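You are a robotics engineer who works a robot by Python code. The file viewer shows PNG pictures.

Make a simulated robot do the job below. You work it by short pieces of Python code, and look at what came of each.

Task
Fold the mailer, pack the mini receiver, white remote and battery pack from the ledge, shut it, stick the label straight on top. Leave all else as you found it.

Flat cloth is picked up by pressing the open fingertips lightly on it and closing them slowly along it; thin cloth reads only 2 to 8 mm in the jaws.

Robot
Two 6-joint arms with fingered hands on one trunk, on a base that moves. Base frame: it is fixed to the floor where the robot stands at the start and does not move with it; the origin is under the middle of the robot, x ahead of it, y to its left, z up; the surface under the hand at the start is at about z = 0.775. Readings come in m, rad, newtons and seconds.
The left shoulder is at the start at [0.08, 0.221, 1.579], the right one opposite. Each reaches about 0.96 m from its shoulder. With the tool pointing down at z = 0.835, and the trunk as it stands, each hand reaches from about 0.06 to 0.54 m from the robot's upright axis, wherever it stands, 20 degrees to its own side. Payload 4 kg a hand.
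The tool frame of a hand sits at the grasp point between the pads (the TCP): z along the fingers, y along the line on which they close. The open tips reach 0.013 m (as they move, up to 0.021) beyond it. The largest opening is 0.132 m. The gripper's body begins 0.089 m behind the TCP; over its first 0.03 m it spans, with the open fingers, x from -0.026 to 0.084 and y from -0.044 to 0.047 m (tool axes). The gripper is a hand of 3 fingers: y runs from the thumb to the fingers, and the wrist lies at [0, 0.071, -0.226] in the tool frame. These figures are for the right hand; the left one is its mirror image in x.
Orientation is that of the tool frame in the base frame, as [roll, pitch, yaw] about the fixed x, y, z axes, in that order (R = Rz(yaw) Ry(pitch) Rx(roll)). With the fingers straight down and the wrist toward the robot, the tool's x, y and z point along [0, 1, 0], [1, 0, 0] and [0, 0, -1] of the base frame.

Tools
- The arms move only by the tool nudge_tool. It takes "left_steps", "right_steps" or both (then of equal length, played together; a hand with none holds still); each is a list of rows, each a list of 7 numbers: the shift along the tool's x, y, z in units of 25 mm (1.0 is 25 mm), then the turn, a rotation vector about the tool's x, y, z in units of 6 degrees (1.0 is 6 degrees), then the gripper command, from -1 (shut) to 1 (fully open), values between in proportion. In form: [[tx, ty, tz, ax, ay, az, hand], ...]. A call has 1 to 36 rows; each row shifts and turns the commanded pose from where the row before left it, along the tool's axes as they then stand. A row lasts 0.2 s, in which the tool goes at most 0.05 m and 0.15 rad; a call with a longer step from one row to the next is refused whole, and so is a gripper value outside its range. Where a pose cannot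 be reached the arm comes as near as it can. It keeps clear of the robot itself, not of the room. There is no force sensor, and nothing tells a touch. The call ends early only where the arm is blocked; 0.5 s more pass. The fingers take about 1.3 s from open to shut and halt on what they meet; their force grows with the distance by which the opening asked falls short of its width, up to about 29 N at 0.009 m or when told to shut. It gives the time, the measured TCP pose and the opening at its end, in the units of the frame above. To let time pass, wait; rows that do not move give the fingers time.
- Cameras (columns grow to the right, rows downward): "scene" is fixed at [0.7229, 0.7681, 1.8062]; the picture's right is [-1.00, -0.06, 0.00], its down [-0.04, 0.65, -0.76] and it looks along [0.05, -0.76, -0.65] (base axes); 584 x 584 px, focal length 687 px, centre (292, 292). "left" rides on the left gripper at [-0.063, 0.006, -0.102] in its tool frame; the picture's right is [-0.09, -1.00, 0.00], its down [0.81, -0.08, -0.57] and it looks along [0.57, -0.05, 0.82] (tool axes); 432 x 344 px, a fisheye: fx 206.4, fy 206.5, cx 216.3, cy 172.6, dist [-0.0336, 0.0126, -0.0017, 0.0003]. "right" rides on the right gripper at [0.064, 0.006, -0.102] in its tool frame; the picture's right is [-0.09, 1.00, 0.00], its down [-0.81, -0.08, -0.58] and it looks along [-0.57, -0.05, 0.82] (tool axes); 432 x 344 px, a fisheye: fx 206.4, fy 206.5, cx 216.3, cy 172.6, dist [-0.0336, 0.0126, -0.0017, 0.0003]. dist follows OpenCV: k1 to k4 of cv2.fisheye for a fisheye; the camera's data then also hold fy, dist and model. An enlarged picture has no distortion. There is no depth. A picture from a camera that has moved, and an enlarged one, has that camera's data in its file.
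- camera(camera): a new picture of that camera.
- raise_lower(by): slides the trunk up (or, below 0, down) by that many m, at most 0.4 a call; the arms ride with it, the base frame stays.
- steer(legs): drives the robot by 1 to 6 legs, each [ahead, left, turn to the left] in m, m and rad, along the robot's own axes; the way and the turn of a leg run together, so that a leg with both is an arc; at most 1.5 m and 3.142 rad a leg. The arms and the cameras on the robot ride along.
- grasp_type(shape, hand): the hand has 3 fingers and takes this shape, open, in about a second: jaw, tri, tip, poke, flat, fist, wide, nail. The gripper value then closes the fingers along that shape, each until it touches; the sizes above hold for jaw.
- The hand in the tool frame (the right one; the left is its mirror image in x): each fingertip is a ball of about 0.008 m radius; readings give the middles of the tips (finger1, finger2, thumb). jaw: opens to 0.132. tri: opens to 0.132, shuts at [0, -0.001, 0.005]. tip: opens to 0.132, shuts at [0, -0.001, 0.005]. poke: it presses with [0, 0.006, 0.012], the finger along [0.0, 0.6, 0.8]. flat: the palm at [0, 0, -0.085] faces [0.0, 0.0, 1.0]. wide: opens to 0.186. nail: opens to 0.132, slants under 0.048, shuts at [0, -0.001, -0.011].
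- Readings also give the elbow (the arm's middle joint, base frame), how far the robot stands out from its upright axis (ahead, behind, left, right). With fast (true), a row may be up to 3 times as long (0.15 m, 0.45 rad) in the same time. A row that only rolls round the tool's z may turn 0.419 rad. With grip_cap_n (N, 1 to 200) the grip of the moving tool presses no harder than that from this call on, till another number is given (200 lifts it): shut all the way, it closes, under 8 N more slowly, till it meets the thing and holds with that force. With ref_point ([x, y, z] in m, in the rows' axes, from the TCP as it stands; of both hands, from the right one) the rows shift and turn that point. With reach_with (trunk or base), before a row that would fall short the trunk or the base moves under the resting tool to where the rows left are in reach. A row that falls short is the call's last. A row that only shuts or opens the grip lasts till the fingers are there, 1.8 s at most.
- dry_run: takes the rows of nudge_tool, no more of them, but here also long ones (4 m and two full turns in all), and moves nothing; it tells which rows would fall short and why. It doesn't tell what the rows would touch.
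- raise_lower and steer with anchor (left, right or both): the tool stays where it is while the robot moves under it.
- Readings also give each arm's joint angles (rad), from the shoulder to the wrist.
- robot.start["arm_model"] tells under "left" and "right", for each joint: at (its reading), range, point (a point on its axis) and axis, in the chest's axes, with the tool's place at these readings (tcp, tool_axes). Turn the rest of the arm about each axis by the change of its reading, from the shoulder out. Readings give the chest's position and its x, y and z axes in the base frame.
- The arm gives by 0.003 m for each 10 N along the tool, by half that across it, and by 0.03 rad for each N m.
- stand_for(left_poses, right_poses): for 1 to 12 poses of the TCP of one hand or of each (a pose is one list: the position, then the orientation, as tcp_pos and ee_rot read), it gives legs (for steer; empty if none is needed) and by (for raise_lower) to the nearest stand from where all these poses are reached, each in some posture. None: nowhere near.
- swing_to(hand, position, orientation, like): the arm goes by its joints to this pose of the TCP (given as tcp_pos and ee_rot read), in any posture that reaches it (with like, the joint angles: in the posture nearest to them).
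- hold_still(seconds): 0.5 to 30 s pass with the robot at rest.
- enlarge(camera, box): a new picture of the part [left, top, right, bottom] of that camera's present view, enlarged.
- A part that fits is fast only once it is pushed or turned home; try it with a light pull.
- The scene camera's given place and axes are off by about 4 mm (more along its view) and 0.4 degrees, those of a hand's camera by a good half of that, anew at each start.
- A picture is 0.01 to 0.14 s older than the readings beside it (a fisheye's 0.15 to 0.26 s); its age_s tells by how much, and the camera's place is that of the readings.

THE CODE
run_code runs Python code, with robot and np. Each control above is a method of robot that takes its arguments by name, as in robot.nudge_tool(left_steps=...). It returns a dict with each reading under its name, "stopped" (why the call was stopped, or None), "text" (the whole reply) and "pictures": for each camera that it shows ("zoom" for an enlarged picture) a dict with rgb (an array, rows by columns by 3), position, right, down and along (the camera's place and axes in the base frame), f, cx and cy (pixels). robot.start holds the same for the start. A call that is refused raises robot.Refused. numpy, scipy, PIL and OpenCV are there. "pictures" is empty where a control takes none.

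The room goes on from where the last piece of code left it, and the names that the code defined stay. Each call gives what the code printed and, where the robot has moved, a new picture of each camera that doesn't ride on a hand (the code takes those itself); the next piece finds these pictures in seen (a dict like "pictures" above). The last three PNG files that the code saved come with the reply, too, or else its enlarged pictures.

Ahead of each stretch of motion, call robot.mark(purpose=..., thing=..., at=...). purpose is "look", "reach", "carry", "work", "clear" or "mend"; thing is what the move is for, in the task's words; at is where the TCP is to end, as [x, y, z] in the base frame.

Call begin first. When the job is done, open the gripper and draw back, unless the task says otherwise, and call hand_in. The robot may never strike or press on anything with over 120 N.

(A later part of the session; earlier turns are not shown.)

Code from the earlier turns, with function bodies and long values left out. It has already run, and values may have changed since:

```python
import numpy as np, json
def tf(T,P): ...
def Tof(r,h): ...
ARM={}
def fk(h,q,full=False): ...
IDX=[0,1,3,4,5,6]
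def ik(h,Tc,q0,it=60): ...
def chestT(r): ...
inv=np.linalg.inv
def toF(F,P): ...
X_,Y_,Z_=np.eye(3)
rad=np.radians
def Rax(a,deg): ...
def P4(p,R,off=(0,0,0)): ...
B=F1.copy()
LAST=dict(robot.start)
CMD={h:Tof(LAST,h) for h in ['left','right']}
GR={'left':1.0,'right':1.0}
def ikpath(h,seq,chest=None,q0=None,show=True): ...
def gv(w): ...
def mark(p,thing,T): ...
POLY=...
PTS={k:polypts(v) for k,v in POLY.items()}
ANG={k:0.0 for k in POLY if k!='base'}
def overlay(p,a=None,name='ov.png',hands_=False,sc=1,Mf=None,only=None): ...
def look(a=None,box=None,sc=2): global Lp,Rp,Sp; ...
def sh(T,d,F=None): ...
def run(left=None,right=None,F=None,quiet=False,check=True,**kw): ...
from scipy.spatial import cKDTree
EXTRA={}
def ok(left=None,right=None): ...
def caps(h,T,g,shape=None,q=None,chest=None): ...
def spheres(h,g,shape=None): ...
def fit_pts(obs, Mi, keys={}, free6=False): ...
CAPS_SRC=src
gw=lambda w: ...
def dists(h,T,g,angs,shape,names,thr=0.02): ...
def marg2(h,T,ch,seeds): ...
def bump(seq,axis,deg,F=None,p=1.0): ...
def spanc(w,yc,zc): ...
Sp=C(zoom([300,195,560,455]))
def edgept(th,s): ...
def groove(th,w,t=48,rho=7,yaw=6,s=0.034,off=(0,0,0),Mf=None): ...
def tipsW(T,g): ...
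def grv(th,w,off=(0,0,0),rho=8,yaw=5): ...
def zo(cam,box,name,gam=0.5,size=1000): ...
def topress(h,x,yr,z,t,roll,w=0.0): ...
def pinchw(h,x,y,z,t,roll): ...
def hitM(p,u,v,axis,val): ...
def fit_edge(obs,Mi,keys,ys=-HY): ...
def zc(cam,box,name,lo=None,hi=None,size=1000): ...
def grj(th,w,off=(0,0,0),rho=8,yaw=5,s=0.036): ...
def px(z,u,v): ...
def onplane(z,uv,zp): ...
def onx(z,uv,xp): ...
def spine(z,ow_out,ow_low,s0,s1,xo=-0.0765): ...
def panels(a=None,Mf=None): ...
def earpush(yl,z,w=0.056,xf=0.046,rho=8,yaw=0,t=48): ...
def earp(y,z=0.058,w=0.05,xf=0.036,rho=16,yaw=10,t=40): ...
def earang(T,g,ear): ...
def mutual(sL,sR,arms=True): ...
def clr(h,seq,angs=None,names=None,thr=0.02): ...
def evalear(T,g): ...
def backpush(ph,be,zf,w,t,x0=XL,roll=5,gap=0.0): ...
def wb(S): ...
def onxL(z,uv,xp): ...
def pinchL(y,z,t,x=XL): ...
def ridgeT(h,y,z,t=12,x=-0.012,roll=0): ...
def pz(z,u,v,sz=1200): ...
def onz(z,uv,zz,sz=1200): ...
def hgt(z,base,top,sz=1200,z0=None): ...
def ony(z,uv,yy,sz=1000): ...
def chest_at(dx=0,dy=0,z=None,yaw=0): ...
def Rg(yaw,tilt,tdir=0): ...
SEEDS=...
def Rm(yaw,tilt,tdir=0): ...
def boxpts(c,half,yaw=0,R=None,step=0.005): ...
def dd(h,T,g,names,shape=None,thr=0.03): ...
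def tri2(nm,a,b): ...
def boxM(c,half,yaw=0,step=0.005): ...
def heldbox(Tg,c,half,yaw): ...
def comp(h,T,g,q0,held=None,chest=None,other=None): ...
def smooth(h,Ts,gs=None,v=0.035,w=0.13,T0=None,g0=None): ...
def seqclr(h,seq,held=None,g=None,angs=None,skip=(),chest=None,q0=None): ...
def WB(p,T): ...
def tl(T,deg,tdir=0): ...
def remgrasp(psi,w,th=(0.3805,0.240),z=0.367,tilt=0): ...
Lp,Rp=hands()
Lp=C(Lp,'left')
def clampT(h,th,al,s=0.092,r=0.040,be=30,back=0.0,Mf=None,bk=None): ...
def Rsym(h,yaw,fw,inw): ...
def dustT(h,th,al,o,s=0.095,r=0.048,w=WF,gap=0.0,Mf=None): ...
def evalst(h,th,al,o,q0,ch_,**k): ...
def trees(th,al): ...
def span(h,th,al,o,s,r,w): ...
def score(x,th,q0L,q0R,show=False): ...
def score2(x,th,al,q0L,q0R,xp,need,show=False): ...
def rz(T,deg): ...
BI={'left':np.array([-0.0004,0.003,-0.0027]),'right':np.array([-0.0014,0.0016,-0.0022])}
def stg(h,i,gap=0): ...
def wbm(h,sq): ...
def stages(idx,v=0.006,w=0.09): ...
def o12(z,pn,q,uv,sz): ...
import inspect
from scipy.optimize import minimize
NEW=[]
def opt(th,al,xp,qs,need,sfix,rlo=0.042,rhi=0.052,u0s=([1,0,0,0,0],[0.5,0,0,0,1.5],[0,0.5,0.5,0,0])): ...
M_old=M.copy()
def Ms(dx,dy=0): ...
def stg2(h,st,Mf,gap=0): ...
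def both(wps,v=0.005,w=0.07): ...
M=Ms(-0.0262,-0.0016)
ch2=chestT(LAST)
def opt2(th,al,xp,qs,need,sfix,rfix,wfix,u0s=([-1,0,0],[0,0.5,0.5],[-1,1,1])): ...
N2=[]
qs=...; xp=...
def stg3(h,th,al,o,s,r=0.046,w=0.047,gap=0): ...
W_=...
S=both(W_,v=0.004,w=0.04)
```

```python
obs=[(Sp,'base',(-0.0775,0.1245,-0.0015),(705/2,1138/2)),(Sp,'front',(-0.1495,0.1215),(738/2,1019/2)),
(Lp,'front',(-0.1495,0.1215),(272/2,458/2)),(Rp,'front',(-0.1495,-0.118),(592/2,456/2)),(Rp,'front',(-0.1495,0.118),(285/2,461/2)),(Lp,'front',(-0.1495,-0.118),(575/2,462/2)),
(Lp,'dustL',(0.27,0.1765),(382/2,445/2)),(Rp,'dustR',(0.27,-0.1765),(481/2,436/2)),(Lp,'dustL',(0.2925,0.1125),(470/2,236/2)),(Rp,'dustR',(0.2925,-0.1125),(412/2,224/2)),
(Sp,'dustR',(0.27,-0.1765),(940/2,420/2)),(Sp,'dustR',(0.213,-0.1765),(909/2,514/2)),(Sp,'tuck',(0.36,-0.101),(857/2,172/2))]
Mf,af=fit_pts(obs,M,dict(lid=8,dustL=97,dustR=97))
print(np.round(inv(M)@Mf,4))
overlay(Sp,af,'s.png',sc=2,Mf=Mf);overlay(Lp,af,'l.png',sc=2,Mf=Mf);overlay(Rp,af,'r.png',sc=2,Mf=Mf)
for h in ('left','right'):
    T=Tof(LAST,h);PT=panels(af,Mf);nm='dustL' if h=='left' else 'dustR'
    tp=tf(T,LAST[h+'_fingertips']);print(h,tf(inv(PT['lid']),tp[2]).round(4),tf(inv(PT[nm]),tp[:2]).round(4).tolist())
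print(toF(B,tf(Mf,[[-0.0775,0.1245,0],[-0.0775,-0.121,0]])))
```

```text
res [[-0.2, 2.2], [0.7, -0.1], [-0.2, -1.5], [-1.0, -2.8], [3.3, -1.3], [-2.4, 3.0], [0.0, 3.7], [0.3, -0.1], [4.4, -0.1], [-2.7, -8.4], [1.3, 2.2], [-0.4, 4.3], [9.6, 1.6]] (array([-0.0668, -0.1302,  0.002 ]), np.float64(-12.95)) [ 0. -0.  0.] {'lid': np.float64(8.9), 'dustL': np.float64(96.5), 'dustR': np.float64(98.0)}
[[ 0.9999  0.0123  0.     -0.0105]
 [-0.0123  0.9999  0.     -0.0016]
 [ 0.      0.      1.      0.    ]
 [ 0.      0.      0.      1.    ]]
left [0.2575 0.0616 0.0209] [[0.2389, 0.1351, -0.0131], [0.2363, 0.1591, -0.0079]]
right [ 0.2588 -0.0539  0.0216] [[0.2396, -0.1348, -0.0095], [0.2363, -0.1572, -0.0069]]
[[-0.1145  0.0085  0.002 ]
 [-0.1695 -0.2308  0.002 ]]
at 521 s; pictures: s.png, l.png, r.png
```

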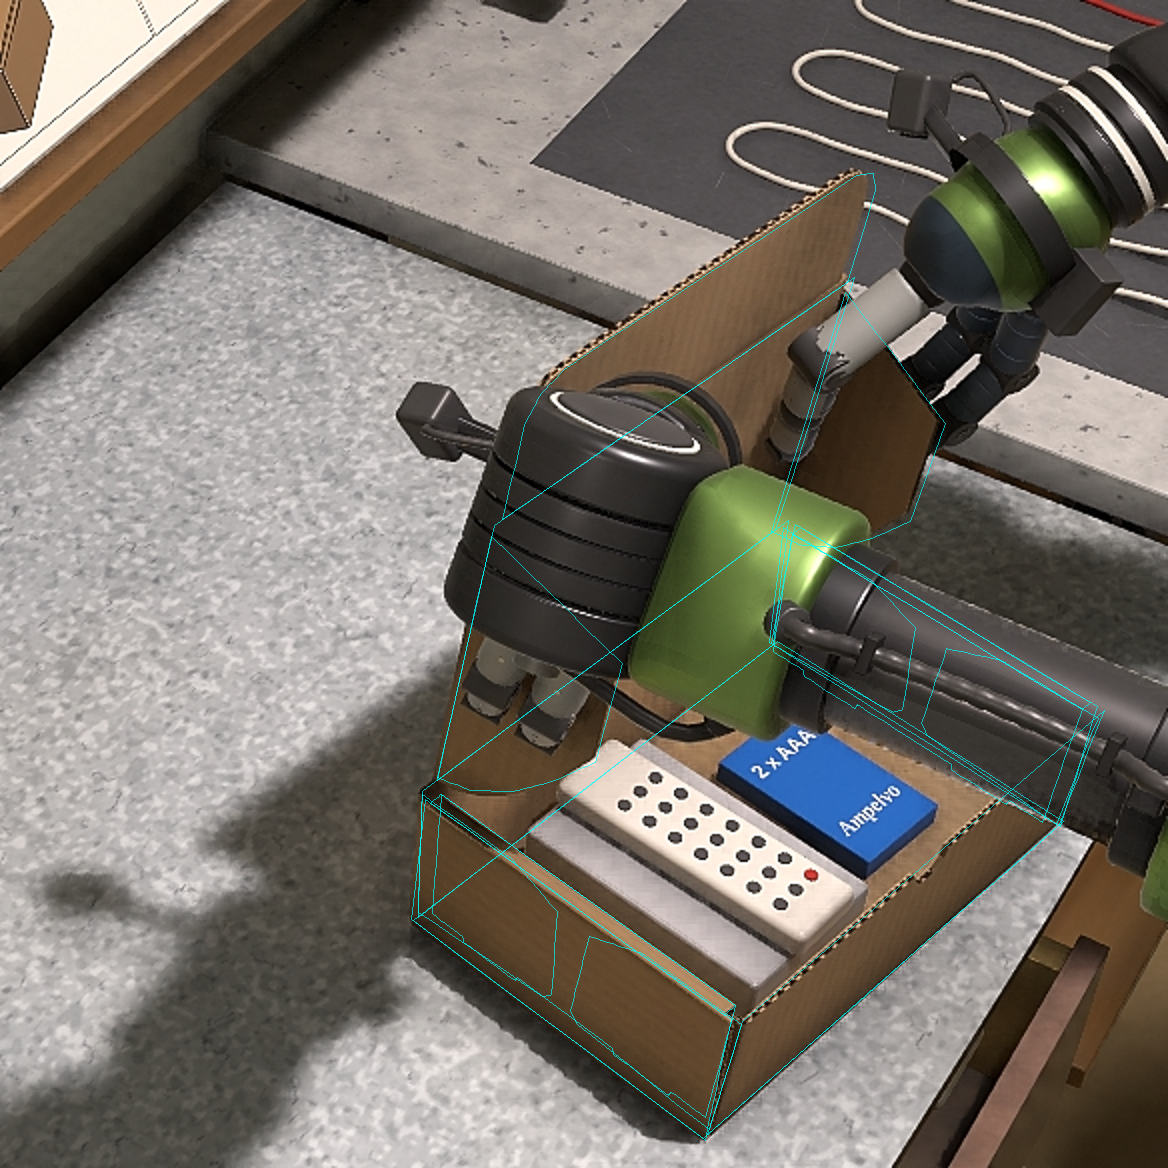

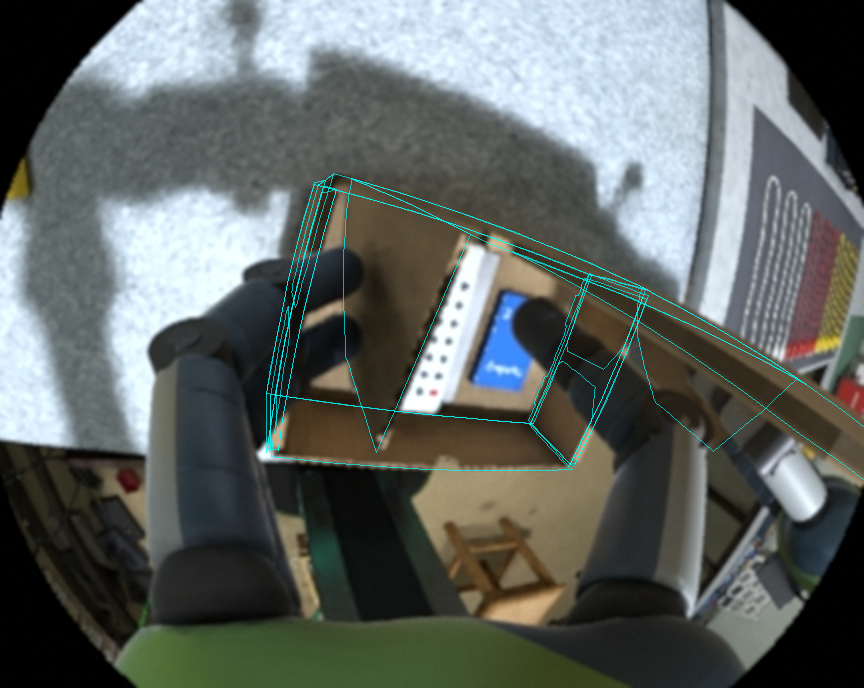

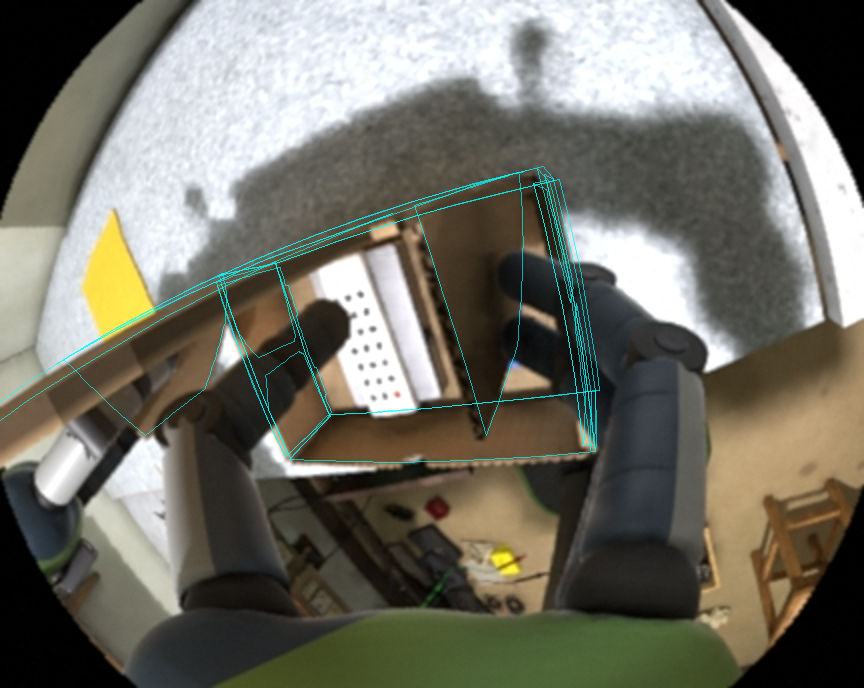

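```python
M=Mf.copy();PTC={};ANG.update(lid=9,dustL=97,dustR=97)
FT={};PL={};CB={}
for h in ('left','right'):
    T=Tof(LAST,h);nm='dustL' if h=='left' else 'dustR';FT[h]=np.array(LAST[h+'_fingertips'][1]);PL[h]=tf(inv(panels()[nm]),tf(T,FT[h]));CB[h]=CMD[h][:3,3]-T[:3,3]
print(PL)
def flapT(h,al,o,ds=0,dn=0,Mf=None,dr=0):
    Mf=M if Mf is None else Mf;nm='dustL' if h=='left' else 'dustR';sg=1 if h=='left' else -1
    p=tf(panels({'lid':al},Mf)[nm],PL[h]+[ds,sg*dr,-dn]);T=np.eye(4);T[:3,:3]=Mf[:3,:3]@Rsym(h,*o);T[:3,3]=p-T[:3,:3]@FT[h];return T
def sc3(o,al,qs,op,ds,show=False):
    tr,PT=trees(97,al);c=np.sum(((o-op)/25)**2);out=[];q_=[]
    for h,q0 in zip(('left','right'),qs):
        T=flapT(h,al,o,ds);Cc,Rr=spheres(h,GR[h]);w=0.046
        tipm=(np.linalg.norm(Cc-[0.012,w/2+0.008,0.005],axis=1)<0.0125)|(np.linalg.norm(Cc-[-0.012,w/2+0.008,0.005],axis=1)<0.0125)
        d=tr.query(tf(T,Cc))[0]-Rr-0.00125;nm='dustL' if h=='left' else 'dustR'
        bk=tf(inv(PT[nm]),tf(T,LAST[h+'_fingertips'][0]))
        q,e=ik(h,inv(ch2)@T,q0,40);rng=ARM[h]['rng'];m=np.minimum(q-rng[:,0],rng[:,1]-q)[IDX].min() if e<2e-3 else -e*5
        c+=max(0,0.25-m)*4+max(0,0.006-d[~tipm].min())*200+max(0,bk[2]+0.0095)*300;out+=[round(d[~tipm].min()*1000,1),round(m,2),bk.round(3)];q_.append(q)
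    if show: print(al,o.round(1),out,round(c,2))
    return c,q_
ch2=chestT(LAST);qs=[np.array(LAST['left_joint angles']),np.array(LAST['right_joint angles'])];op=np.array([107,19,15.]);TIP=[]
sc3(op,9,qs,op,0,True)
for al,ds in ((20,0),(30,-0.001),(40,-0.002),(50,-0.002)):
    best=min((minimize(lambda u:sc3(op+u*10,al,qs,op,ds)[0],u0,method='Nelder-Mead',options=dict(maxfev=120,initial_simplex=u0+np.r_[np.zeros((1,3)),np.eye(3)*0.6])) for u0 in (np.array([-1,0.5,0.]),np.array([0,1,0.5]))),key=lambda s:s.fun)
    o=op+best.x*10;c,qs=sc3(o,al,qs,op,ds,True);op=o;TIP.append((al,o,ds))
    for h in ('left','right'): print('    ',list(dists(h,flapT(h,al,o,ds),GR[h],{'lid':al},None,list(POLY),0.016).items())[:7])
```

```text
{'left': array([ 0.2364,  0.1589, -0.0083]), 'right': array([ 0.2364, -0.1572, -0.0061])}
9 [107.  19.  15.] [np.float64(11.0), np.float64(0.6), array([ 0.239,  0.135, -0.013]), np.float64(7.2), np.float64(0.78), array([ 0.24 , -0.135, -0.009])] 0.03
20 [107.3  24.4  15.2] [np.float64(7.6), np.float64(0.64), array([ 0.237,  0.135, -0.013]), np.float64(6.0), np.float64(0.78), array([ 0.237, -0.135, -0.01 ])] 0.05
     [('ftipA-dustL', 2), ('ftipB-dustL', 6), ('nailA-dustL', 7), ('t1-tuck', 9), ('t2-lid', 10), ('t2-tuck', 10), ('nailB-dustL', 11)]
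     [('ftipB-dustR', -2), ('ftipA-dustR', 2), ('nailB-dustR', 3), ('nailA-dustR', 7), ('t1-tuck', 7), ('t2-lid', 8), ('t2-tuck', 9)]
30 [107.4  34.4  15.6] [np.float64(7.6), np.float64(0.7), array([ 0.236,  0.135, -0.013]), np.float64(6.0), np.float64(0.8), array([ 0.236, -0.135, -0.01 ])] 0.16
     [('ftipA-dustL', 2), ('ftipB-dustL', 6), ('nailA-dustL', 7), ('t1-tuck', 9), ('t2-lid', 10), ('t2-tuck', 10), ('nailB-dustL', 11)]
     [('ftipB-dustR', -2), ('ftipA-dustR', 2), ('nailB-dustR', 3), ('nailA-dustR', 7), ('t1-tuck', 7), ('t2-lid', 8), ('t2-tuck', 9)]
40 [107.4  44.3  15.5] [np.float64(7.5), np.float64(0.74), array([ 0.235,  0.135, -0.013]), np.float64(6.0), np.float64(0.75), array([ 0.235, -0.135, -0.01 ])] 0.16
     [('ftipA-dustL', 2), ('ftipB-dustL', 6), ('nailA-dustL', 7), ('t1-tuck', 9), ('t2-lid', 10), ('t2-tuck', 10), ('nailB-dustL', 11)]
     [('ftipB-dustR', -2), ('ftipA-dustR', 2), ('nailB-dustR', 3), ('nailA-dustR', 7), ('t1-tuck', 7), ('t2-lid', 8), ('t2-tuck', 9)]
50 [107.3  54.3  15.5] [np.float64(7.5), np.float64(0.73), array([ 0.235,  0.135, -0.013]), np.float64(6.0), np.float64(0.68), array([ 0.235, -0.135, -0.009])] 0.16
     [('ftipA-dustL', 2), ('ftipB-dustL', 6), ('nailA-dustL', 7), ('t1-tuck', 9), ('t2-lid', 10), ('t2-tuck', 10), ('nailB-dustL', 11)]
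     [('ftipB-dustR', -2), ('ftipA-dustR', 2), ('nailB-dustR', 3), ('nailA-dustR', 7), ('t1-tuck', 7), ('t2-lid', 8), ('t2-tuck', 9)]
at 521 s; pictures: none, as the robot has not moved
```

```python
def lidrot(al0,al1,Mf=None): return panels({'lid':al1},Mf)['lid']@inv(panels({'lid':al0},Mf)['lid'])
als=np.linspace(9,52,21)[1:]
S={h:[(lidrot(9,a)@CMD[h],GR[h]) for a in als] for h in ('left','right')}
for k in ('remM','recM','pakM'):
    if k in EXTRA: EXTRA[k]=tf(M@inv(M_old),EXTRA[k])
for h in S:
    T=S[h][-1][0].copy();T[:3,3]-=CB[h];print(toF(M,T[:3,3]),list(dists(h,T,GR[h],{'lid':52},None,list(POLY),0.02).items())[:12])
    Q=seqclr(h,S[h][::4],angs={'lid':9},skip=('lid','tuck','dustL','dustR'));print(Q[-1].round(2))
print(ok(**S),mutual(S['left'],S['right']))
```

```text
[-0.012   0.0927  0.1195] [('ftipA-dustL', 2), ('ftipB-dustL', 6), ('nailA-dustL', 7), ('nail-lid', 10), ('nailB-dustL', 11), ('ttip-lid', 11), ('nailA-spL', 12), ('nailA-inL', 12), ('t2-lid', 12), ('ftipA-spL', 14), ('ftipA-inL', 14), ('t1-tuck', 14)]
left 5 rows; max err 0.0000 margins [1.7  0.95 1.   1.35 0.62 1.66] maxstep 0.28 q_end [ 0.17 -0.2   0.    1.38  1.51 -1.27  0.36]
['spL 62', 'inL 53', 'spL 42', 'spL 30', 'spL 18']
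[ 0.17 -0.2   0.    1.38  1.51 -1.27  0.36]
[-0.012  -0.085   0.1206] [('ftipB-dustR', -2), ('ftipA-dustR', 1), ('nailB-dustR', 3), ('nailA-dustR', 6), ('nail-lid', 10), ('ttip-lid', 11), ('f2B-dustR', 12), ('t2-lid', 12), ('ftipA-lid', 13), ('nailA-lid', 14), ('t1-tuck', 14), ('t2-tuck', 14)]
right 5 rows; max err 0.0000 margins [1.48 0.74 0.78 0.68 1.12 1.31] maxstep 0.68 q_end [-0.39 -0.41  0.    1.55  2.18 -0.41 -0.  ]
['spR 64', 'spR 55', 'spR 44', 'spR 33', 'spR 21']
[-0.39 -0.41  0.    1.55  2.18 -0.41 -0.  ]
['every row is in reach']
True [74, 74, 74, 74, 74, 74, 74, 74, 74, 74, 74, 74, 74, 74, 74, 74, 74, 74, 74, 74]
at 521 s; pictures: scene
```

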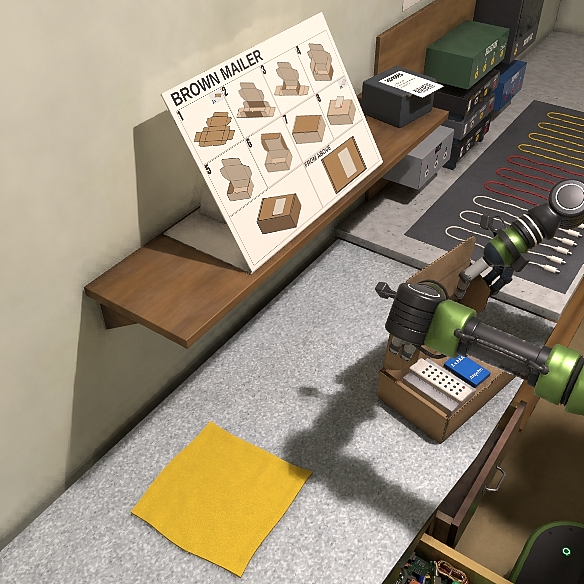

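```python
print([c[0] for c in caps('left',CMD['left'],GR['left'],None)])
mark('work','mailer lid',S['left'][-1][0])
run(**S,F=M)
robot.hold_still(seconds=0.5)
ANG.update(lid=52)
look(None,[305,200,525,450])
for h in ('left','right'): print(np.round(LAST[h+'_fingertips'],4).tolist())
```

```text
['f1', 'f2', 'ftip', 'nail', 'f1', 'f2', 'ftip', 'nail', 't1', 't2', 'ttip', 'nail', 'palm', 'palm2', 'cam', 'brk', 'strap', 'neck', 'wrist']
left tcp [-0.0127  0.0917  0.1205] meas-cmd(mm) [-0.2 -4.7  3.5] ang 0.40 w 0.0454 tips [[0.0005, 0.1214, 0.1165], [-0.0124, 0.1158, 0.0965], [-0.0116, 0.0606, 0.1309]]
right tcp [-0.0134 -0.0871  0.1199] meas-cmd(mm) [-0.6 -4.1  2.1] ang 0.46 w 0.0461 tips [[0.0001, -0.1173, 0.1154], [-0.0122, -0.1117, 0.097], [-0.0135, -0.056, 0.1295]]
stopped None clock 525.2
chest tilt [-0.0008  0.    ]
[[-0.0123, 0.0299, 0.0054], [0.0121, 0.0314, 0.005], [0.0001, -0.0325, 0.0041]]
[[0.0113, 0.0309, 0.0055], [-0.0115, 0.0312, 0.005], [-0.0005, -0.0323, 0.0037]]
at 526 s; pictures: scene, s.png, l.png, r.png
```

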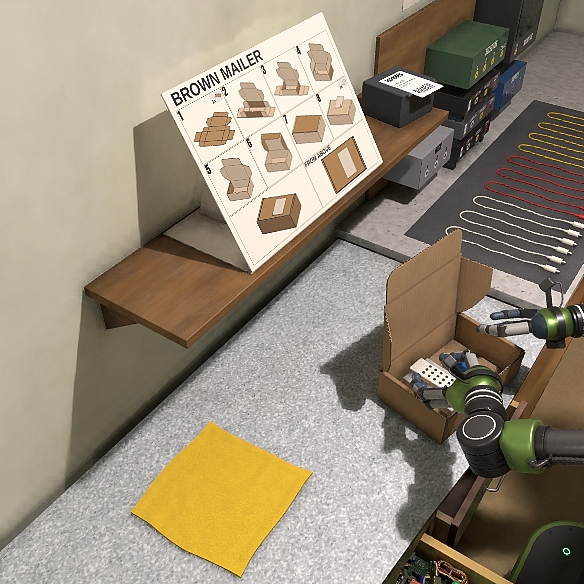

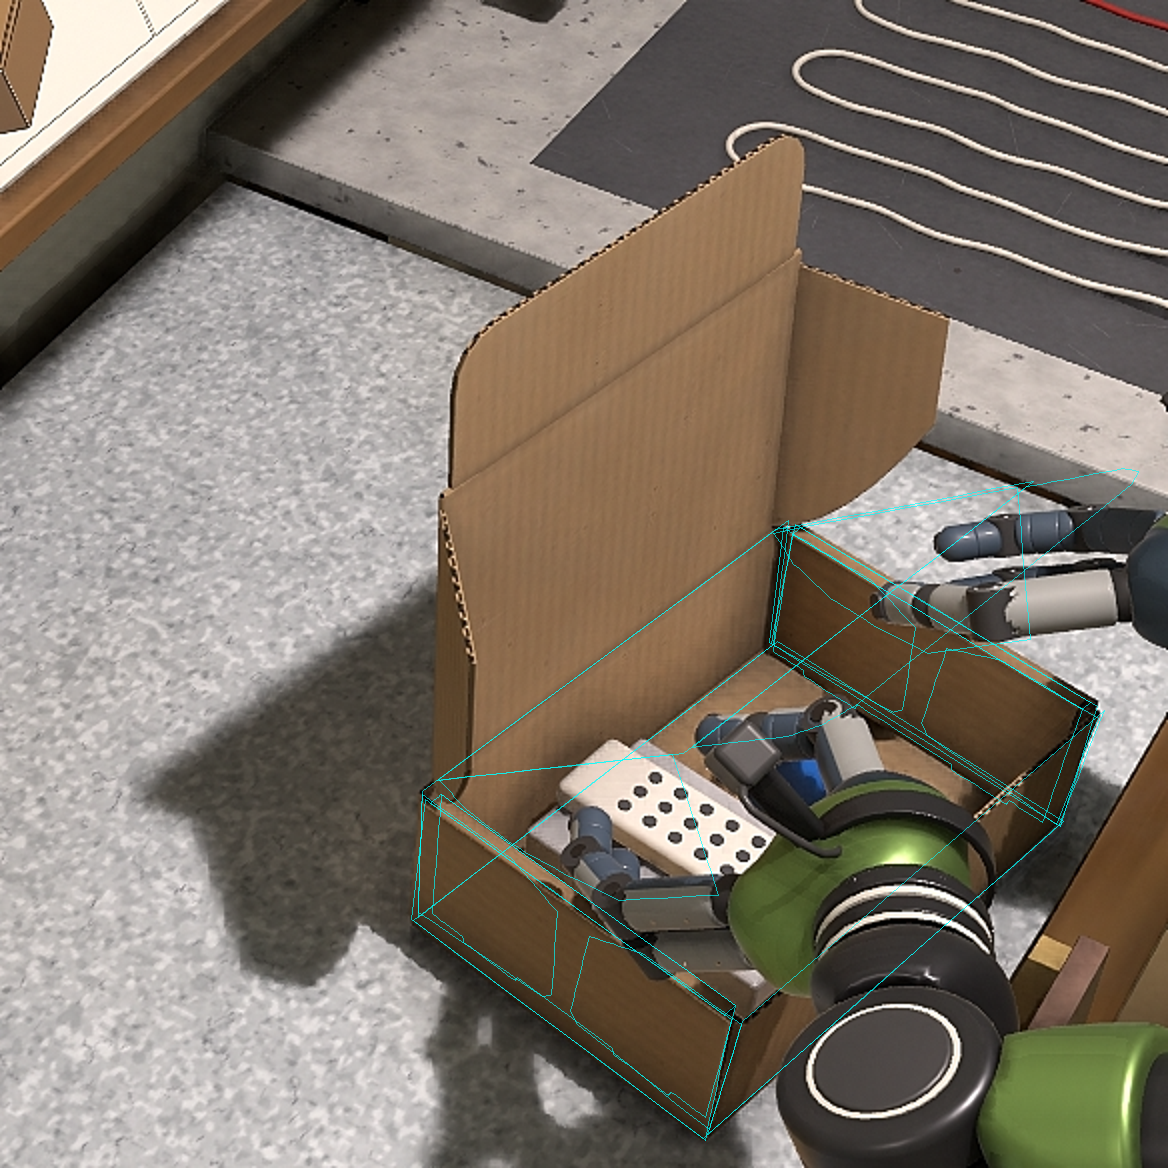

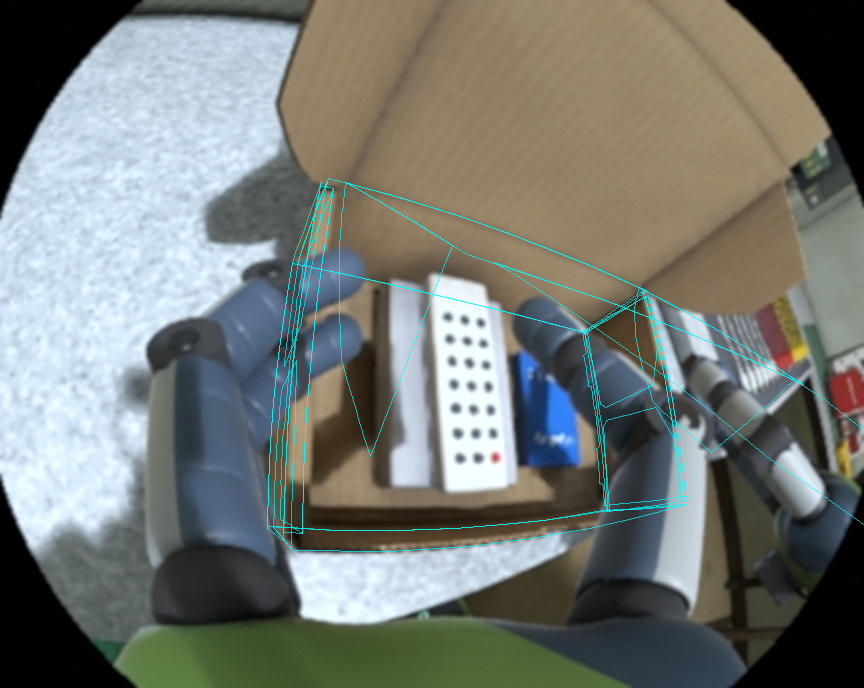

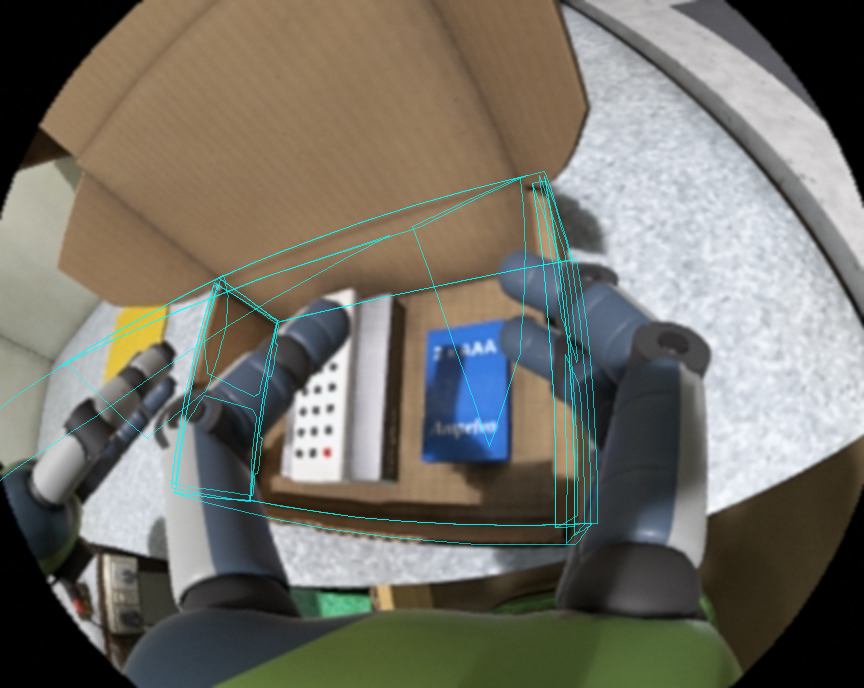

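```python
obs=[(Sp,'base',(-0.0775,0.1245,-0.0015),(705/2,1138/2)),(Sp,'front',(-0.1495,0.1215),(738/2,1019/2)),(Sp,'front',(-0.1495,-0.118),(1098/2,712/2)),
(Sp,'dustR',(0.27,-0.1765),(950/2,319/2)),(Sp,'dustR',(0.213,-0.1765),(935/2,428/2)),(Sp,'dustR',(0.2925,-0.1125),(800/2,266/2)),(Sp,'lid',(0.2985,-0.109),(801/2,250/2)),(Sp,'lid',(0.2985,0.1125),(446/2,491/2)),
(Sp,'dustL',(0.27,0.1765),(473/2,658/2)),(Lp,'dustL',(0.213,0.1765),(279/2,104/2)),(Rp,'dustR',(0.213,-0.1765),(588/2,106/2)),(Rp,'dustL',(0.27,0.1765),(58/2,266/2)),(Lp,'dustR',(0.27,-0.1765),(806/2,276/2)),
(Sp,'tuck',(0.3655,-0.088),(778/2,138/2))]
Mf,af=fit_pts(obs,M,dict(lid=0,dustL=55,dustR=55,tuck=0))
print(np.round(inv(M)@Mf,4))
overlay(Sp,af,'s.png',sc=2,Mf=Mf)
z1=zo('left',[130,50,230,150],'a.png',0.7,700);z2=zo('right',[215,45,315,145],'b.png',0.7,700)
```

```text
res [[-0.4, 1.1], [0.5, -1.2], [-0.9, -0.3], [0.2, 0.7], [0.4, 0.9], [-1.3, 0.0], [0.3, 1.7], [-0.1, 0.4], [0.3, -1.4], [-0.8, 0.3], [0.3, -1.2], [-1.7, -4.6], [2.2, -0.1], [0.4, -2.2]] (array([-0.0664, -0.1312,  0.002 ]), np.float64(-13.02)) [-0. -0. -0.] {'lid': np.float64(-1.0), 'dustL': np.float64(50.8), 'dustR': np.float64(54.2), 'tuck': np.float64(-1.8)}
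[[ 1.      0.0012  0.      0.0006]
 [-0.0012  1.      0.     -0.0008]
 [ 0.      0.      1.      0.    ]
 [ 0.      0.      0.      1.    ]]
at 526 s; pictures: s.png, a.png, b.png
```

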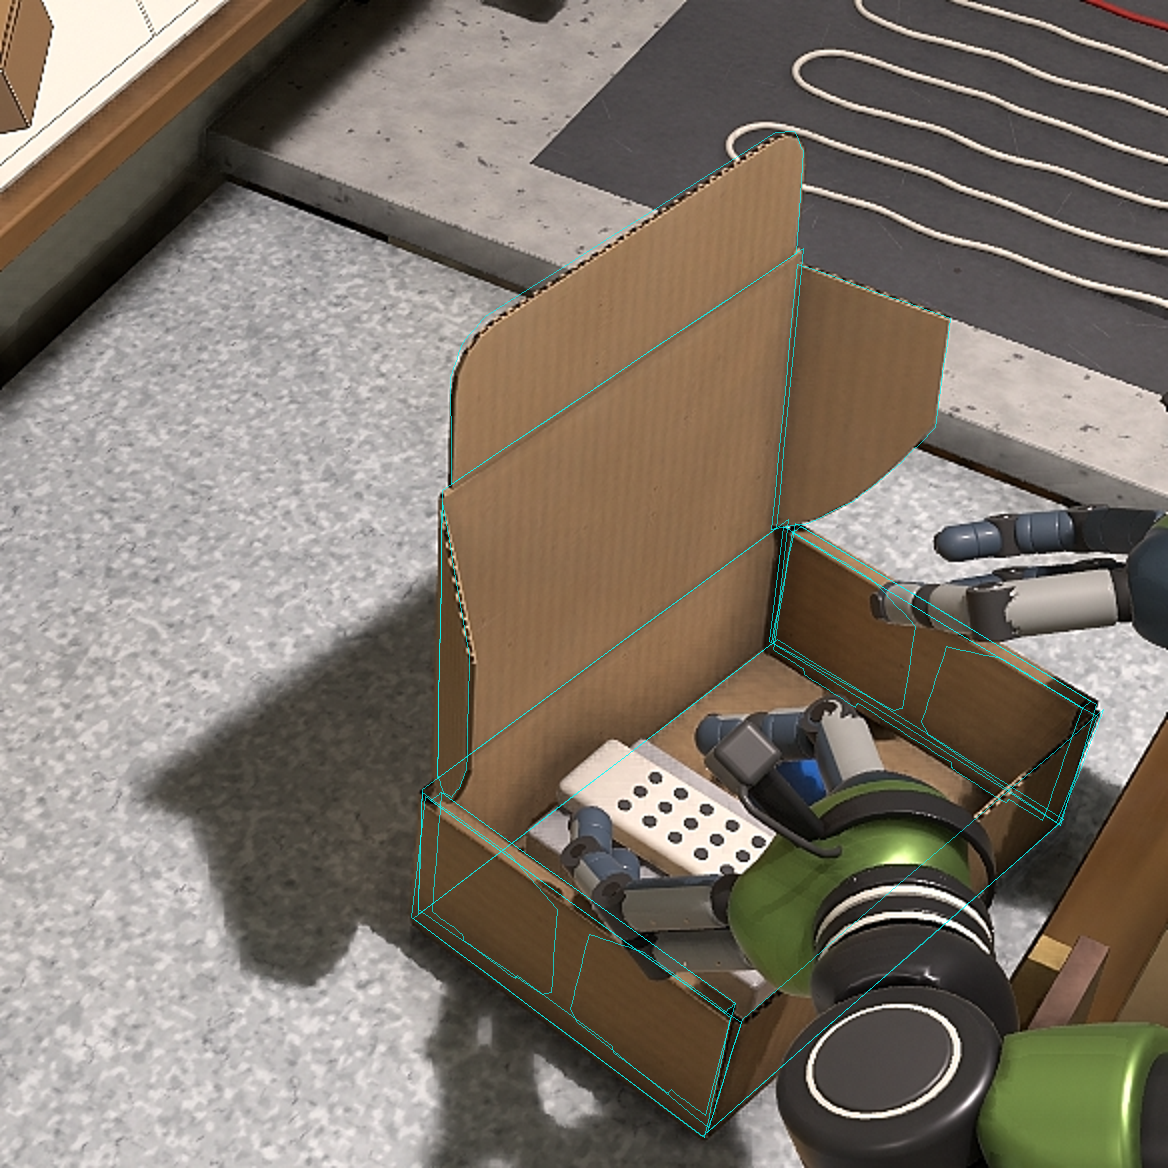

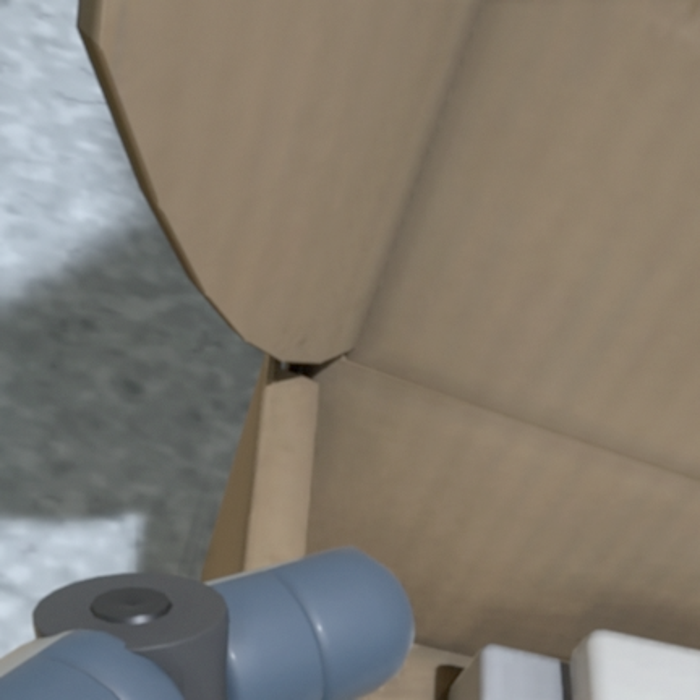

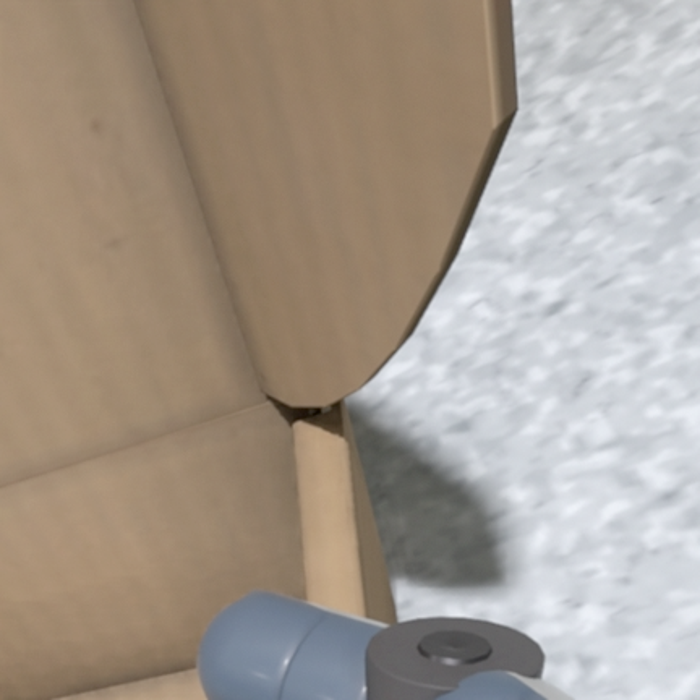

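```python
M=Mf.copy();PTC={};ANG.update(lid=-1,dustL=51,dustR=54,tuck=0)
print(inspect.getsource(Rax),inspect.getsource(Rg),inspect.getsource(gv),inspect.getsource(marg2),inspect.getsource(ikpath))
print(CAPS_SRC)
ch=chestT(LAST);print(np.round(inv(M)@ch,3))
def mir(h,R): return R if h=='left' else np.diag([1,-1,1.])@R@np.diag([-1,1,1.])
def Rside(h,beta,inw,roll=0): return mir(h,Rax(Y_,-roll)@Rax(np.array([0,0,1.]),beta)@Rax(X_,-inw)@Rg(0,0))
print(Rside('left',10,70,-5).round(2))
```

```text
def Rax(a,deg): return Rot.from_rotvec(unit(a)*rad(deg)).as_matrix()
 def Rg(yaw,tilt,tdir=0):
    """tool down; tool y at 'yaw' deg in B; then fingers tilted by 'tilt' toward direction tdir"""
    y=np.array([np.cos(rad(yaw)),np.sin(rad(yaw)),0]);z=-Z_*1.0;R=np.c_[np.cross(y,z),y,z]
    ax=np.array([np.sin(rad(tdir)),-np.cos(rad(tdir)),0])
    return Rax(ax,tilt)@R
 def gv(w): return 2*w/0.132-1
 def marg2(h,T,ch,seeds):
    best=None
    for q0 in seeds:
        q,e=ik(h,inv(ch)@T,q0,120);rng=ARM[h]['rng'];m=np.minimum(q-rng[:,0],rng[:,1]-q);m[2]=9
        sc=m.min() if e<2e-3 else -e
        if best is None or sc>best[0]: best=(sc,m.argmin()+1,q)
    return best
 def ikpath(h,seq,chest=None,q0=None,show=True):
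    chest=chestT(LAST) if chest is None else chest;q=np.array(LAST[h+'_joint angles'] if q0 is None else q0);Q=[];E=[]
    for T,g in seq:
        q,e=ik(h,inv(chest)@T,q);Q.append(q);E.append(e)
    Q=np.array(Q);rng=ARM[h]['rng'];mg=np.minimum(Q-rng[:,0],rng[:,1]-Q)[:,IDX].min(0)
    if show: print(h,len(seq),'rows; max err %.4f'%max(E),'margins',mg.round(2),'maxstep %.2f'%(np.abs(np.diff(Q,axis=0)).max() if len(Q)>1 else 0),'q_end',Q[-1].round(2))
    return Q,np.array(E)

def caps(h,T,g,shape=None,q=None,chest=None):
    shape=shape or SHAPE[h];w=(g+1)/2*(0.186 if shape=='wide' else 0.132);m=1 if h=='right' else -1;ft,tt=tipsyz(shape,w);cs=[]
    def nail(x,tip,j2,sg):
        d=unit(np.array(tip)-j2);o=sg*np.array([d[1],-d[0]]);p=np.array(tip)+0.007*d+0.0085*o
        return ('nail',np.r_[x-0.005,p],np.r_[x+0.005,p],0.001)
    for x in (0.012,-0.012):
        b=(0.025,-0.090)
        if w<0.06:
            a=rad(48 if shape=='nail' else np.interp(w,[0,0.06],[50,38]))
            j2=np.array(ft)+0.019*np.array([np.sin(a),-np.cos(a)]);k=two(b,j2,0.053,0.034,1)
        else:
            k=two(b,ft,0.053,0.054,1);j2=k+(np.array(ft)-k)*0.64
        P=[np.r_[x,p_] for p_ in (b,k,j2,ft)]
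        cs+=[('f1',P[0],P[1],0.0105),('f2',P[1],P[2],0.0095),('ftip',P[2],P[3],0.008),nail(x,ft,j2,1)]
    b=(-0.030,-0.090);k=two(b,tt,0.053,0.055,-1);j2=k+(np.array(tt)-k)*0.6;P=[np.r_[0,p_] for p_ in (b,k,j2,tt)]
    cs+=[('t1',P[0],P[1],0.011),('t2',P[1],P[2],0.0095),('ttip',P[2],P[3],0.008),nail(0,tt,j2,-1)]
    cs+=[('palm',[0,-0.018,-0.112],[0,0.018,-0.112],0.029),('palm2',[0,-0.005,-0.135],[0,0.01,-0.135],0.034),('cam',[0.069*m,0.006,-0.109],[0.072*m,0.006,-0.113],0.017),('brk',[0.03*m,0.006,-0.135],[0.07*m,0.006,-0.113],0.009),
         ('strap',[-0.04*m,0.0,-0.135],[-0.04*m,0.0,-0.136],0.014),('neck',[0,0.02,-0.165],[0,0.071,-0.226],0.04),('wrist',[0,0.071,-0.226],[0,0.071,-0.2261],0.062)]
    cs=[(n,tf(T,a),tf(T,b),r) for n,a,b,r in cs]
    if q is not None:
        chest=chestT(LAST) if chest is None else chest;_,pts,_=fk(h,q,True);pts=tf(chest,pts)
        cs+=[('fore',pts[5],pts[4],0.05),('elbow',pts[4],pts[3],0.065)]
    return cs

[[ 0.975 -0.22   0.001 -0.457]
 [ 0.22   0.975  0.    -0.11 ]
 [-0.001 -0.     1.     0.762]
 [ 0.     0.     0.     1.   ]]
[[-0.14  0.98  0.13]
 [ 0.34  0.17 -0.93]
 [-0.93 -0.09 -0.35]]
at 526 s; pictures: none, as the robot has not moved
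```

```python
def sideT(h,th,o,s=0.105,r=0.045,al=-1,gapT=0,gapF=0,Mf=None,w=None):
    Mf=M if Mf is None else Mf;sg=1 if h=='left' else -1;nm='dustL' if sg>0 else 'dustR';PT=panels({'lid':al,nm:th},Mf)
    R=Mf[:3,:3]@Rside(h,*o);pt=tf(PT[nm],[0.1495+s,sg*(0.1125+r),-0.0095-gapT]);L=inv(PT['lid'])
    if w is None:
        z0=tf(L,pt)[2];ny=(L[:3,:3]@R[:,1])[2];nx=abs((L[:3,:3]@R[:,0])[2]);w=(-0.0095-gapF-z0-0.012*nx)/ny-0.0175
    T=np.eye(4);T[:3,:3]=R;T[:3,3]=pt-R@np.array([0,-w/2-0.0095,0.0043]);return T,w
ch=chestT(LAST);print(LAST['trunk travel left (down, up)'])
q=np.array(LAST['left_joint angles']);pw=fk('left',q,True)[1];print(np.round(pw,3),np.linalg.norm(pw[3]-pw[1]),np.linalg.norm(pw[5]-pw[3]))
for o in ((10,70,-5),(25,70,-5),(40,70,-5),(10,50,-5),(25,50,-5),(10,50,10),(25,50,10)):
    out=[]
    for dz in (0,-0.1,-0.2,-0.3):
        c=ch.copy();c[2,3]+=dz;row=[]
        for h in ('left','right'):
            T,w=sideT(h,160,o);m,j,q=marg2(h,T,c,[np.array(LAST[h+'_joint angles'])]+list(SEEDS[:2]) if not isinstance(SEEDS,dict) else [np.array(LAST[h+'_joint angles'])]+list(SEEDS[h][:2]));row.append('%.2f(%d)'%(m,j))
        out.append('/'.join(row))
    print(o,round(w,3),out)
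```

```text
[-0.791, 0.049]
[[ 0.075  0.22   0.104]
 [ 0.075  0.219  0.001]
 [ 0.052  0.216 -0.109]
 [ 0.034  0.213 -0.374]
 [ 0.113  0.226 -0.457]
 [ 0.318  0.261 -0.562]
 [ 0.348  0.197 -0.569]] 0.37693545866633454 0.3440599681232986
(10, 70, -5) 0.018 ['-0.17(4)/0.04(6)', '-0.08(6)/-0.03(6)', '-0.15(6)/-0.05(6)', '-0.16(6)/-0.04(6)']
(25, 70, -5) 0.022 ['-0.04(4)/0.23(6)', '-0.05(6)/0.14(6)', '-0.08(6)/0.08(6)', '-0.09(6)/0.06(6)']
(40, 70, -5) 0.03 ['0.15(6)/0.49(6)', '0.02(6)/0.41(6)', '-0.02(6)/0.33(6)', '-0.02(6)/0.27(6)']
(10, 50, -5) 0.018 ['-0.05(4)/0.00(6)', '-0.11(6)/-0.05(6)', '-0.17(6)/-0.08(6)', '-0.19(6)/-0.09(6)']
(25, 50, -5) 0.023 ['-0.00(6)/0.18(6)', '-0.07(6)/0.04(6)', '-0.11(6)/-0.02(6)', '-0.13(6)/-0.04(6)']
(10, 50, 10) 0.019 ['0.00(6)/0.12(6)', '-0.09(6)/-0.02(6)', '-0.15(6)/-0.06(6)', '-0.18(6)/-0.09(6)']
(25, 50, 10) 0.022 ['0.07(6)/0.32(6)', '-0.04(6)/0.16(6)', '-0.09(6)/0.02(6)', '-0.11(6)/-0.03(6)']
at 526 s; pictures: none, as the robot has not moved
```

```python
FLIP=np.diag([-1,-1,1.])
def sideT(h,th,o,s=0.105,r=0.045,al=-1,gapT=0,gapF=0,Mf=None,w=None,flip=False):
    """front digit(s) on the flap at (s,r); rear digit(s) behind the lid"""
    Mf=M if Mf is None else Mf;sg=1 if h=='left' else -1;nm='dustL' if sg>0 else 'dustR';PT=panels({'lid':al,nm:th},Mf)
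    R0=Mf[:3,:3]@Rside(h,*o);n=-PT[nm][:3,2]
    pt=tf(PT[nm],[0.1495+s,sg*(0.1125+r),-0.0095-gapT-(0.012*abs(R0[:,0]@n) if flip else 0)]);L=inv(PT['lid'])
    if w is None:
        z0=tf(L,pt)[2];ny=(L[:3,:3]@R0[:,1])[2];nx=abs((L[:3,:3]@R0[:,0])[2]);w=(-0.0095-gapF-z0-(0 if flip else 0.012*nx))/ny-0.0175
    T=np.eye(4);T[:3,:3]=R0@FLIP if flip else R0
    T[:3,3]=pt-T[:3,:3]@(np.array([0,w/2+0.008,0.005]) if flip else np.array([0,-w/2-0.0095,0.0043]));return T,w
sd=lambda h:[np.array(LAST[h+'_joint angles']),np.array([0.1,0.2,0,1.2,1.0,-1.5,2.5]),np.array([0.1,0.2,0,1.2,1.5,-1.5,-2.5]),np.array([0.3,0.2,0,1.0,1.5,-1.5,0.])]
for o in ((0,70,-5),(10,70,-5),(25,70,-5),(10,55,-5),(10,55,5)):
    out=[]
    for dx in (0,0.03):
        row=[]
        for h in ('left','right'):
            T,w=sideT(h,160,o,flip=True,Mf=sh(M,[dx,0,0],M));m,j,q=marg2(h,T,ch,sd(h));row.append('%.2f(%d) %s'%(m,j,q.round(1)))
        out.append(' / '.join(row))
    print('flip',o,out)
cB=np.array(LAST['robot x, y, heading']);print(cB,LAST['stands out'])
def chmove(ah,lf,turn,dz=0):
    Tb=P4([cB[0],cB[1],0],Rax(np.array([0,0,1.]),np.degrees(cB[2])));D=P4([ah,lf,dz],Rax(np.array([0,0,1.]),turn));return Tb@D@inv(Tb)@ch
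for mv in ((0,0,-13),(0,0.08,-13),(0.02,0.08,-20),(0,0.08,0)):
    c=chmove(*mv);row=[]
    for h in ('left','right'):
        T,w=sideT(h,160,(15,65,0));m,j,q=marg2(h,T,c,sd(h));row.append('%.2f(%d)'%(m,j))
    print(mv,row)
```

```text
flip (0, 70, -5) ['0.33(7) [ 0.1  0.4  0.   0.8  1.4 -1.1  2.7] / 0.06(7) [ 0.2 -0.   0.   1.3  1.4 -0.8  2.9]', '0.27(4) [ 0.1  0.6  0.   0.5  1.5 -1.1  2.6] / 0.08(7) [ 0.2  0.1  0.   1.2  1.4 -0.8  2.9]']
flip (10, 70, -5) ['0.20(7) [ 0.1  0.2  0.   1.   1.4 -1.   2.8] / -0.01(7) [ 0.1 -0.1  0.   1.4  1.3 -0.6  3. ]', '0.25(7) [ 0.1  0.3  0.   0.9  1.4 -1.   2.7] / -0.01(7) [ 0.1 -0.   0.   1.4  1.3 -0.6  3. ]']
flip (25, 70, -5) ['0.04(7) [ 0.1  0.1  0.   1.3  1.3 -0.7  3. ] / 0.19(7) [-0.  -0.2  0.   1.6  1.  -0.2 -2.8]', '0.07(7) [ 0.1  0.2  0.   1.1  1.4 -0.7  2.9] / 0.16(7) [ 0.  -0.2  0.   1.5  1.  -0.2 -2.8]']
flip (10, 55, -5) ['0.00(7) [ 0.1  0.2  0.   1.2  1.  -1.   3. ] / 0.23(7) [ 0.  -0.1  0.   1.6  0.7 -0.6 -2.8]', '0.02(7) [ 0.1  0.3  0.   1.1  1.  -0.9  3. ] / 0.21(7) [ 0.1 -0.   0.   1.5  0.7 -0.6 -2.8]']
flip (10, 55, 5) ['0.23(7) [ 0.1  0.1  0.   1.3  1.2 -0.9  2.8] / -0.01(7) [ 0.  -0.2  0.   1.6  0.9 -0.4 -3. ]', '0.25(7) [ 0.1  0.2  0.   1.2  1.2 -0.9  2.7] / -0.02(7) [ 0.  -0.1  0.   1.5  0.9 -0.5 -3. ]']
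[ 0.0707  0.0639 -0.549 ] [0.51, 0.29, 0.317, 0.338]
(0, 0, -13) ['-0.03(6)', '0.19(6)']
(0, 0.08, -13) ['0.00(6)', '0.08(6)']
(0.02, 0.08, -20) ['-0.03(6)', '0.10(6)']
(0, 0.08, 0) ['-0.07(4)', '-0.00(6)']
at 526 s; pictures: none, as the robot has not moved
```

```python
Mb=sh(M,[0.03,0,0],M)
def tree_of(a,Mf,only=None,skip=()):
    PT=panels(a,Mf);return cKDTree(np.concatenate([tf(PT[k],PTS[k]) for k in PT if (only is None or k in only) and k not in skip]))
def hclr(h,T,w,tr):
    Cc,Rr=spheres(h,gv(round(w,3)));return (tr.query(tf(T,Cc))[0]-Rr-0.00125).min()
def abT(h,al,ph,inw=0,yawv=0,y=0,d=0.042,sB=0.10,gapA=0,gapB=0,Mf=None,flip=False):
    """near digit on the tuck's outer face, far digit on the lid's outer face"""
    Mf=M if Mf is None else Mf;PT=panels({'lid':al,'tuck':ph},Mf)
    a=tf(PT['tuck'],[0.2985+d,y,-0.0095-gapA]);b=tf(PT['lid'],[0.1495+sB,y,-0.012-gapB]);v=Mf[:3,:3].T@(b-a);fw=np.degrees(np.arctan2(v[2],v[0]));w=np.linalg.norm(v)-0.0175
    R=Mf[:3,:3]@mir(h,Rax(Y_,-fw)@Rax(X_,-inw)@Rg(0,0))
    if flip: R=R@FLIP
    T=np.eye(4);T[:3,:3]=R;T[:3,3]=(a+b)/2-R@np.array([0,-0.00075,0.0047]);return T,w,fw
for al,ph in ((55,65),(62,98),(72,98),(80,96)):
    for h,fl in (('right',False),('left',True),('left',False)):
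        T,w,fw=abT(h,al,ph,inw=10,Mf=Mb,flip=fl);out=[]
        for dz in (0,-0.1,-0.2):
            c=ch.copy();c[2,3]+=dz;m,j,q=marg2(h,T,c,sd(h));out.append('%.2f(%d)'%(m,j))
        print(al,ph,h,fl,'w %.3f fw %.0f'%(w,fw),out)
```

```text
55 65 right False w 0.071 fw -8 ['-0.03(6)', '-0.11(6)', '-0.17(6)']
55 65 left True w 0.071 fw -8 ['0.14(7)', '0.14(7)', '0.15(7)']
55 65 left False w 0.071 fw -8 ['-0.08(6)', '-0.20(6)', '-0.29(6)']
62 98 right False w 0.059 fw 14 ['0.16(6)', '-0.03(6)', '-0.12(6)']
62 98 left True w 0.059 fw 14 ['0.25(7)', '0.20(7)', '0.16(7)']
62 98 left False w 0.059 fw 14 ['0.02(6)', '-0.09(6)', '-0.20(6)']
72 98 right False w 0.059 fw 24 ['0.35(6)', '0.07(6)', '-0.06(6)']
72 98 left True w 0.059 fw 24 ['0.62(7)', '0.33(7)', '0.23(7)']
72 98 left False w 0.059 fw 24 ['0.22(6)', '-0.02(6)', '-0.12(6)']
80 96 right False w 0.059 fw 31 ['0.51(6)', '0.22(6)', '-0.02(6)']
80 96 left True w 0.059 fw 31 ['0.89(2)', '0.63(7)', '0.35(7)']
80 96 left False w 0.059 fw 31 ['0.40(6)', '0.11(6)', '-0.06(6)']
at 526 s; pictures: none, as the robot has not moved
```

```python
PTb=panels({'lid':55,'tuck':65,'dustL':92,'dustR':92},Mb)
trL=tree_of({'lid':55,'tuck':65,'dustL':92,'dustR':92},Mb,only=('lid','tuck','dustL','dustR'))
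trS=tree_of({},Mb,skip=('lid','tuck','dustL','dustR','back'))
def stopT(h,R,w,yc,ztip,Mf):
    """hand with orientation R (in M) set against the back wall from behind"""
    Cc,Rr=spheres(h,gv(round(w,3)));P=Cc@R.T;z0=ztip-(P[:,2]-Rr).min();P=P+[0,0,z0]
    # wall face x(z), top edge at z=.073
    xw=0.078+P[:,2]*np.tan(rad(4));dz=np.maximum(P[:,2]-0.073,0);need=np.where(dz<Rr,np.minimum(xw,0.0831)+np.sqrt(np.maximum(Rr**2-dz**2,0))-P[:,0],-9)
    i=need.argmax();T=np.eye(4);T[:3,:3]=R;T[:3,3]=[need[i],yc-P[i,1],z0];return Mf@T,P[i,2],Rr[i]
res=[]
for dz in (0,-0.06,-0.12):
    c=ch.copy();c[2,3]+=dz;best=[]
    for yaw in (0,30,60,90,120):
      for fw in (0,10,20,30):
        for inw in (15,30,45,60):
          for zt in (0.02,0.04):
            R=Rsym('right',yaw,fw,inw);T,zc,rc=stopT('right',R,0.03,-0.05,zt,Mb)
            d=hclr('right',T,0.03,trL)
            if d<0.004 or zc>0.072: continue
            m,j,q=marg2('right',T,c,sd('right')[:1]+[np.array([0.1,-0.1,0,1.2,1.0,-1.4,0.5])])
            best.append((round(m,2),j,yaw,fw,inw,zt,round(zc,3),rc,round(d,3)))
    best.sort(reverse=True);print(dz,best[:7])
```

```text
0 [(np.float64(-0.28), np.int64(4), 0, 20, 60, 0.02, np.float64(0.043), np.float64(0.011), np.float64(0.005)), (np.float64(-0.32), np.int64(4), 0, 10, 60, 0.02, np.float64(0.051), np.float64(0.011), np.float64(0.009))]
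-0.06 [(np.float64(-0.17), np.int64(4), 0, 20, 60, 0.02, np.float64(0.043), np.float64(0.011), np.float64(0.005)), (np.float64(-0.23), np.int64(4), 0, 10, 60, 0.02, np.float64(0.051), np.float64(0.011), np.float64(0.009))]
-0.12 [(np.float64(-0.02), np.int64(4), 0, 20, 60, 0.02, np.float64(0.043), np.float64(0.011), np.float64(0.005)), (np.float64(-0.11), np.int64(4), 0, 10, 60, 0.02, np.float64(0.051), np.float64(0.011), np.float64(0.009))]
at 526 s; pictures: none, as the robot has not moved
```

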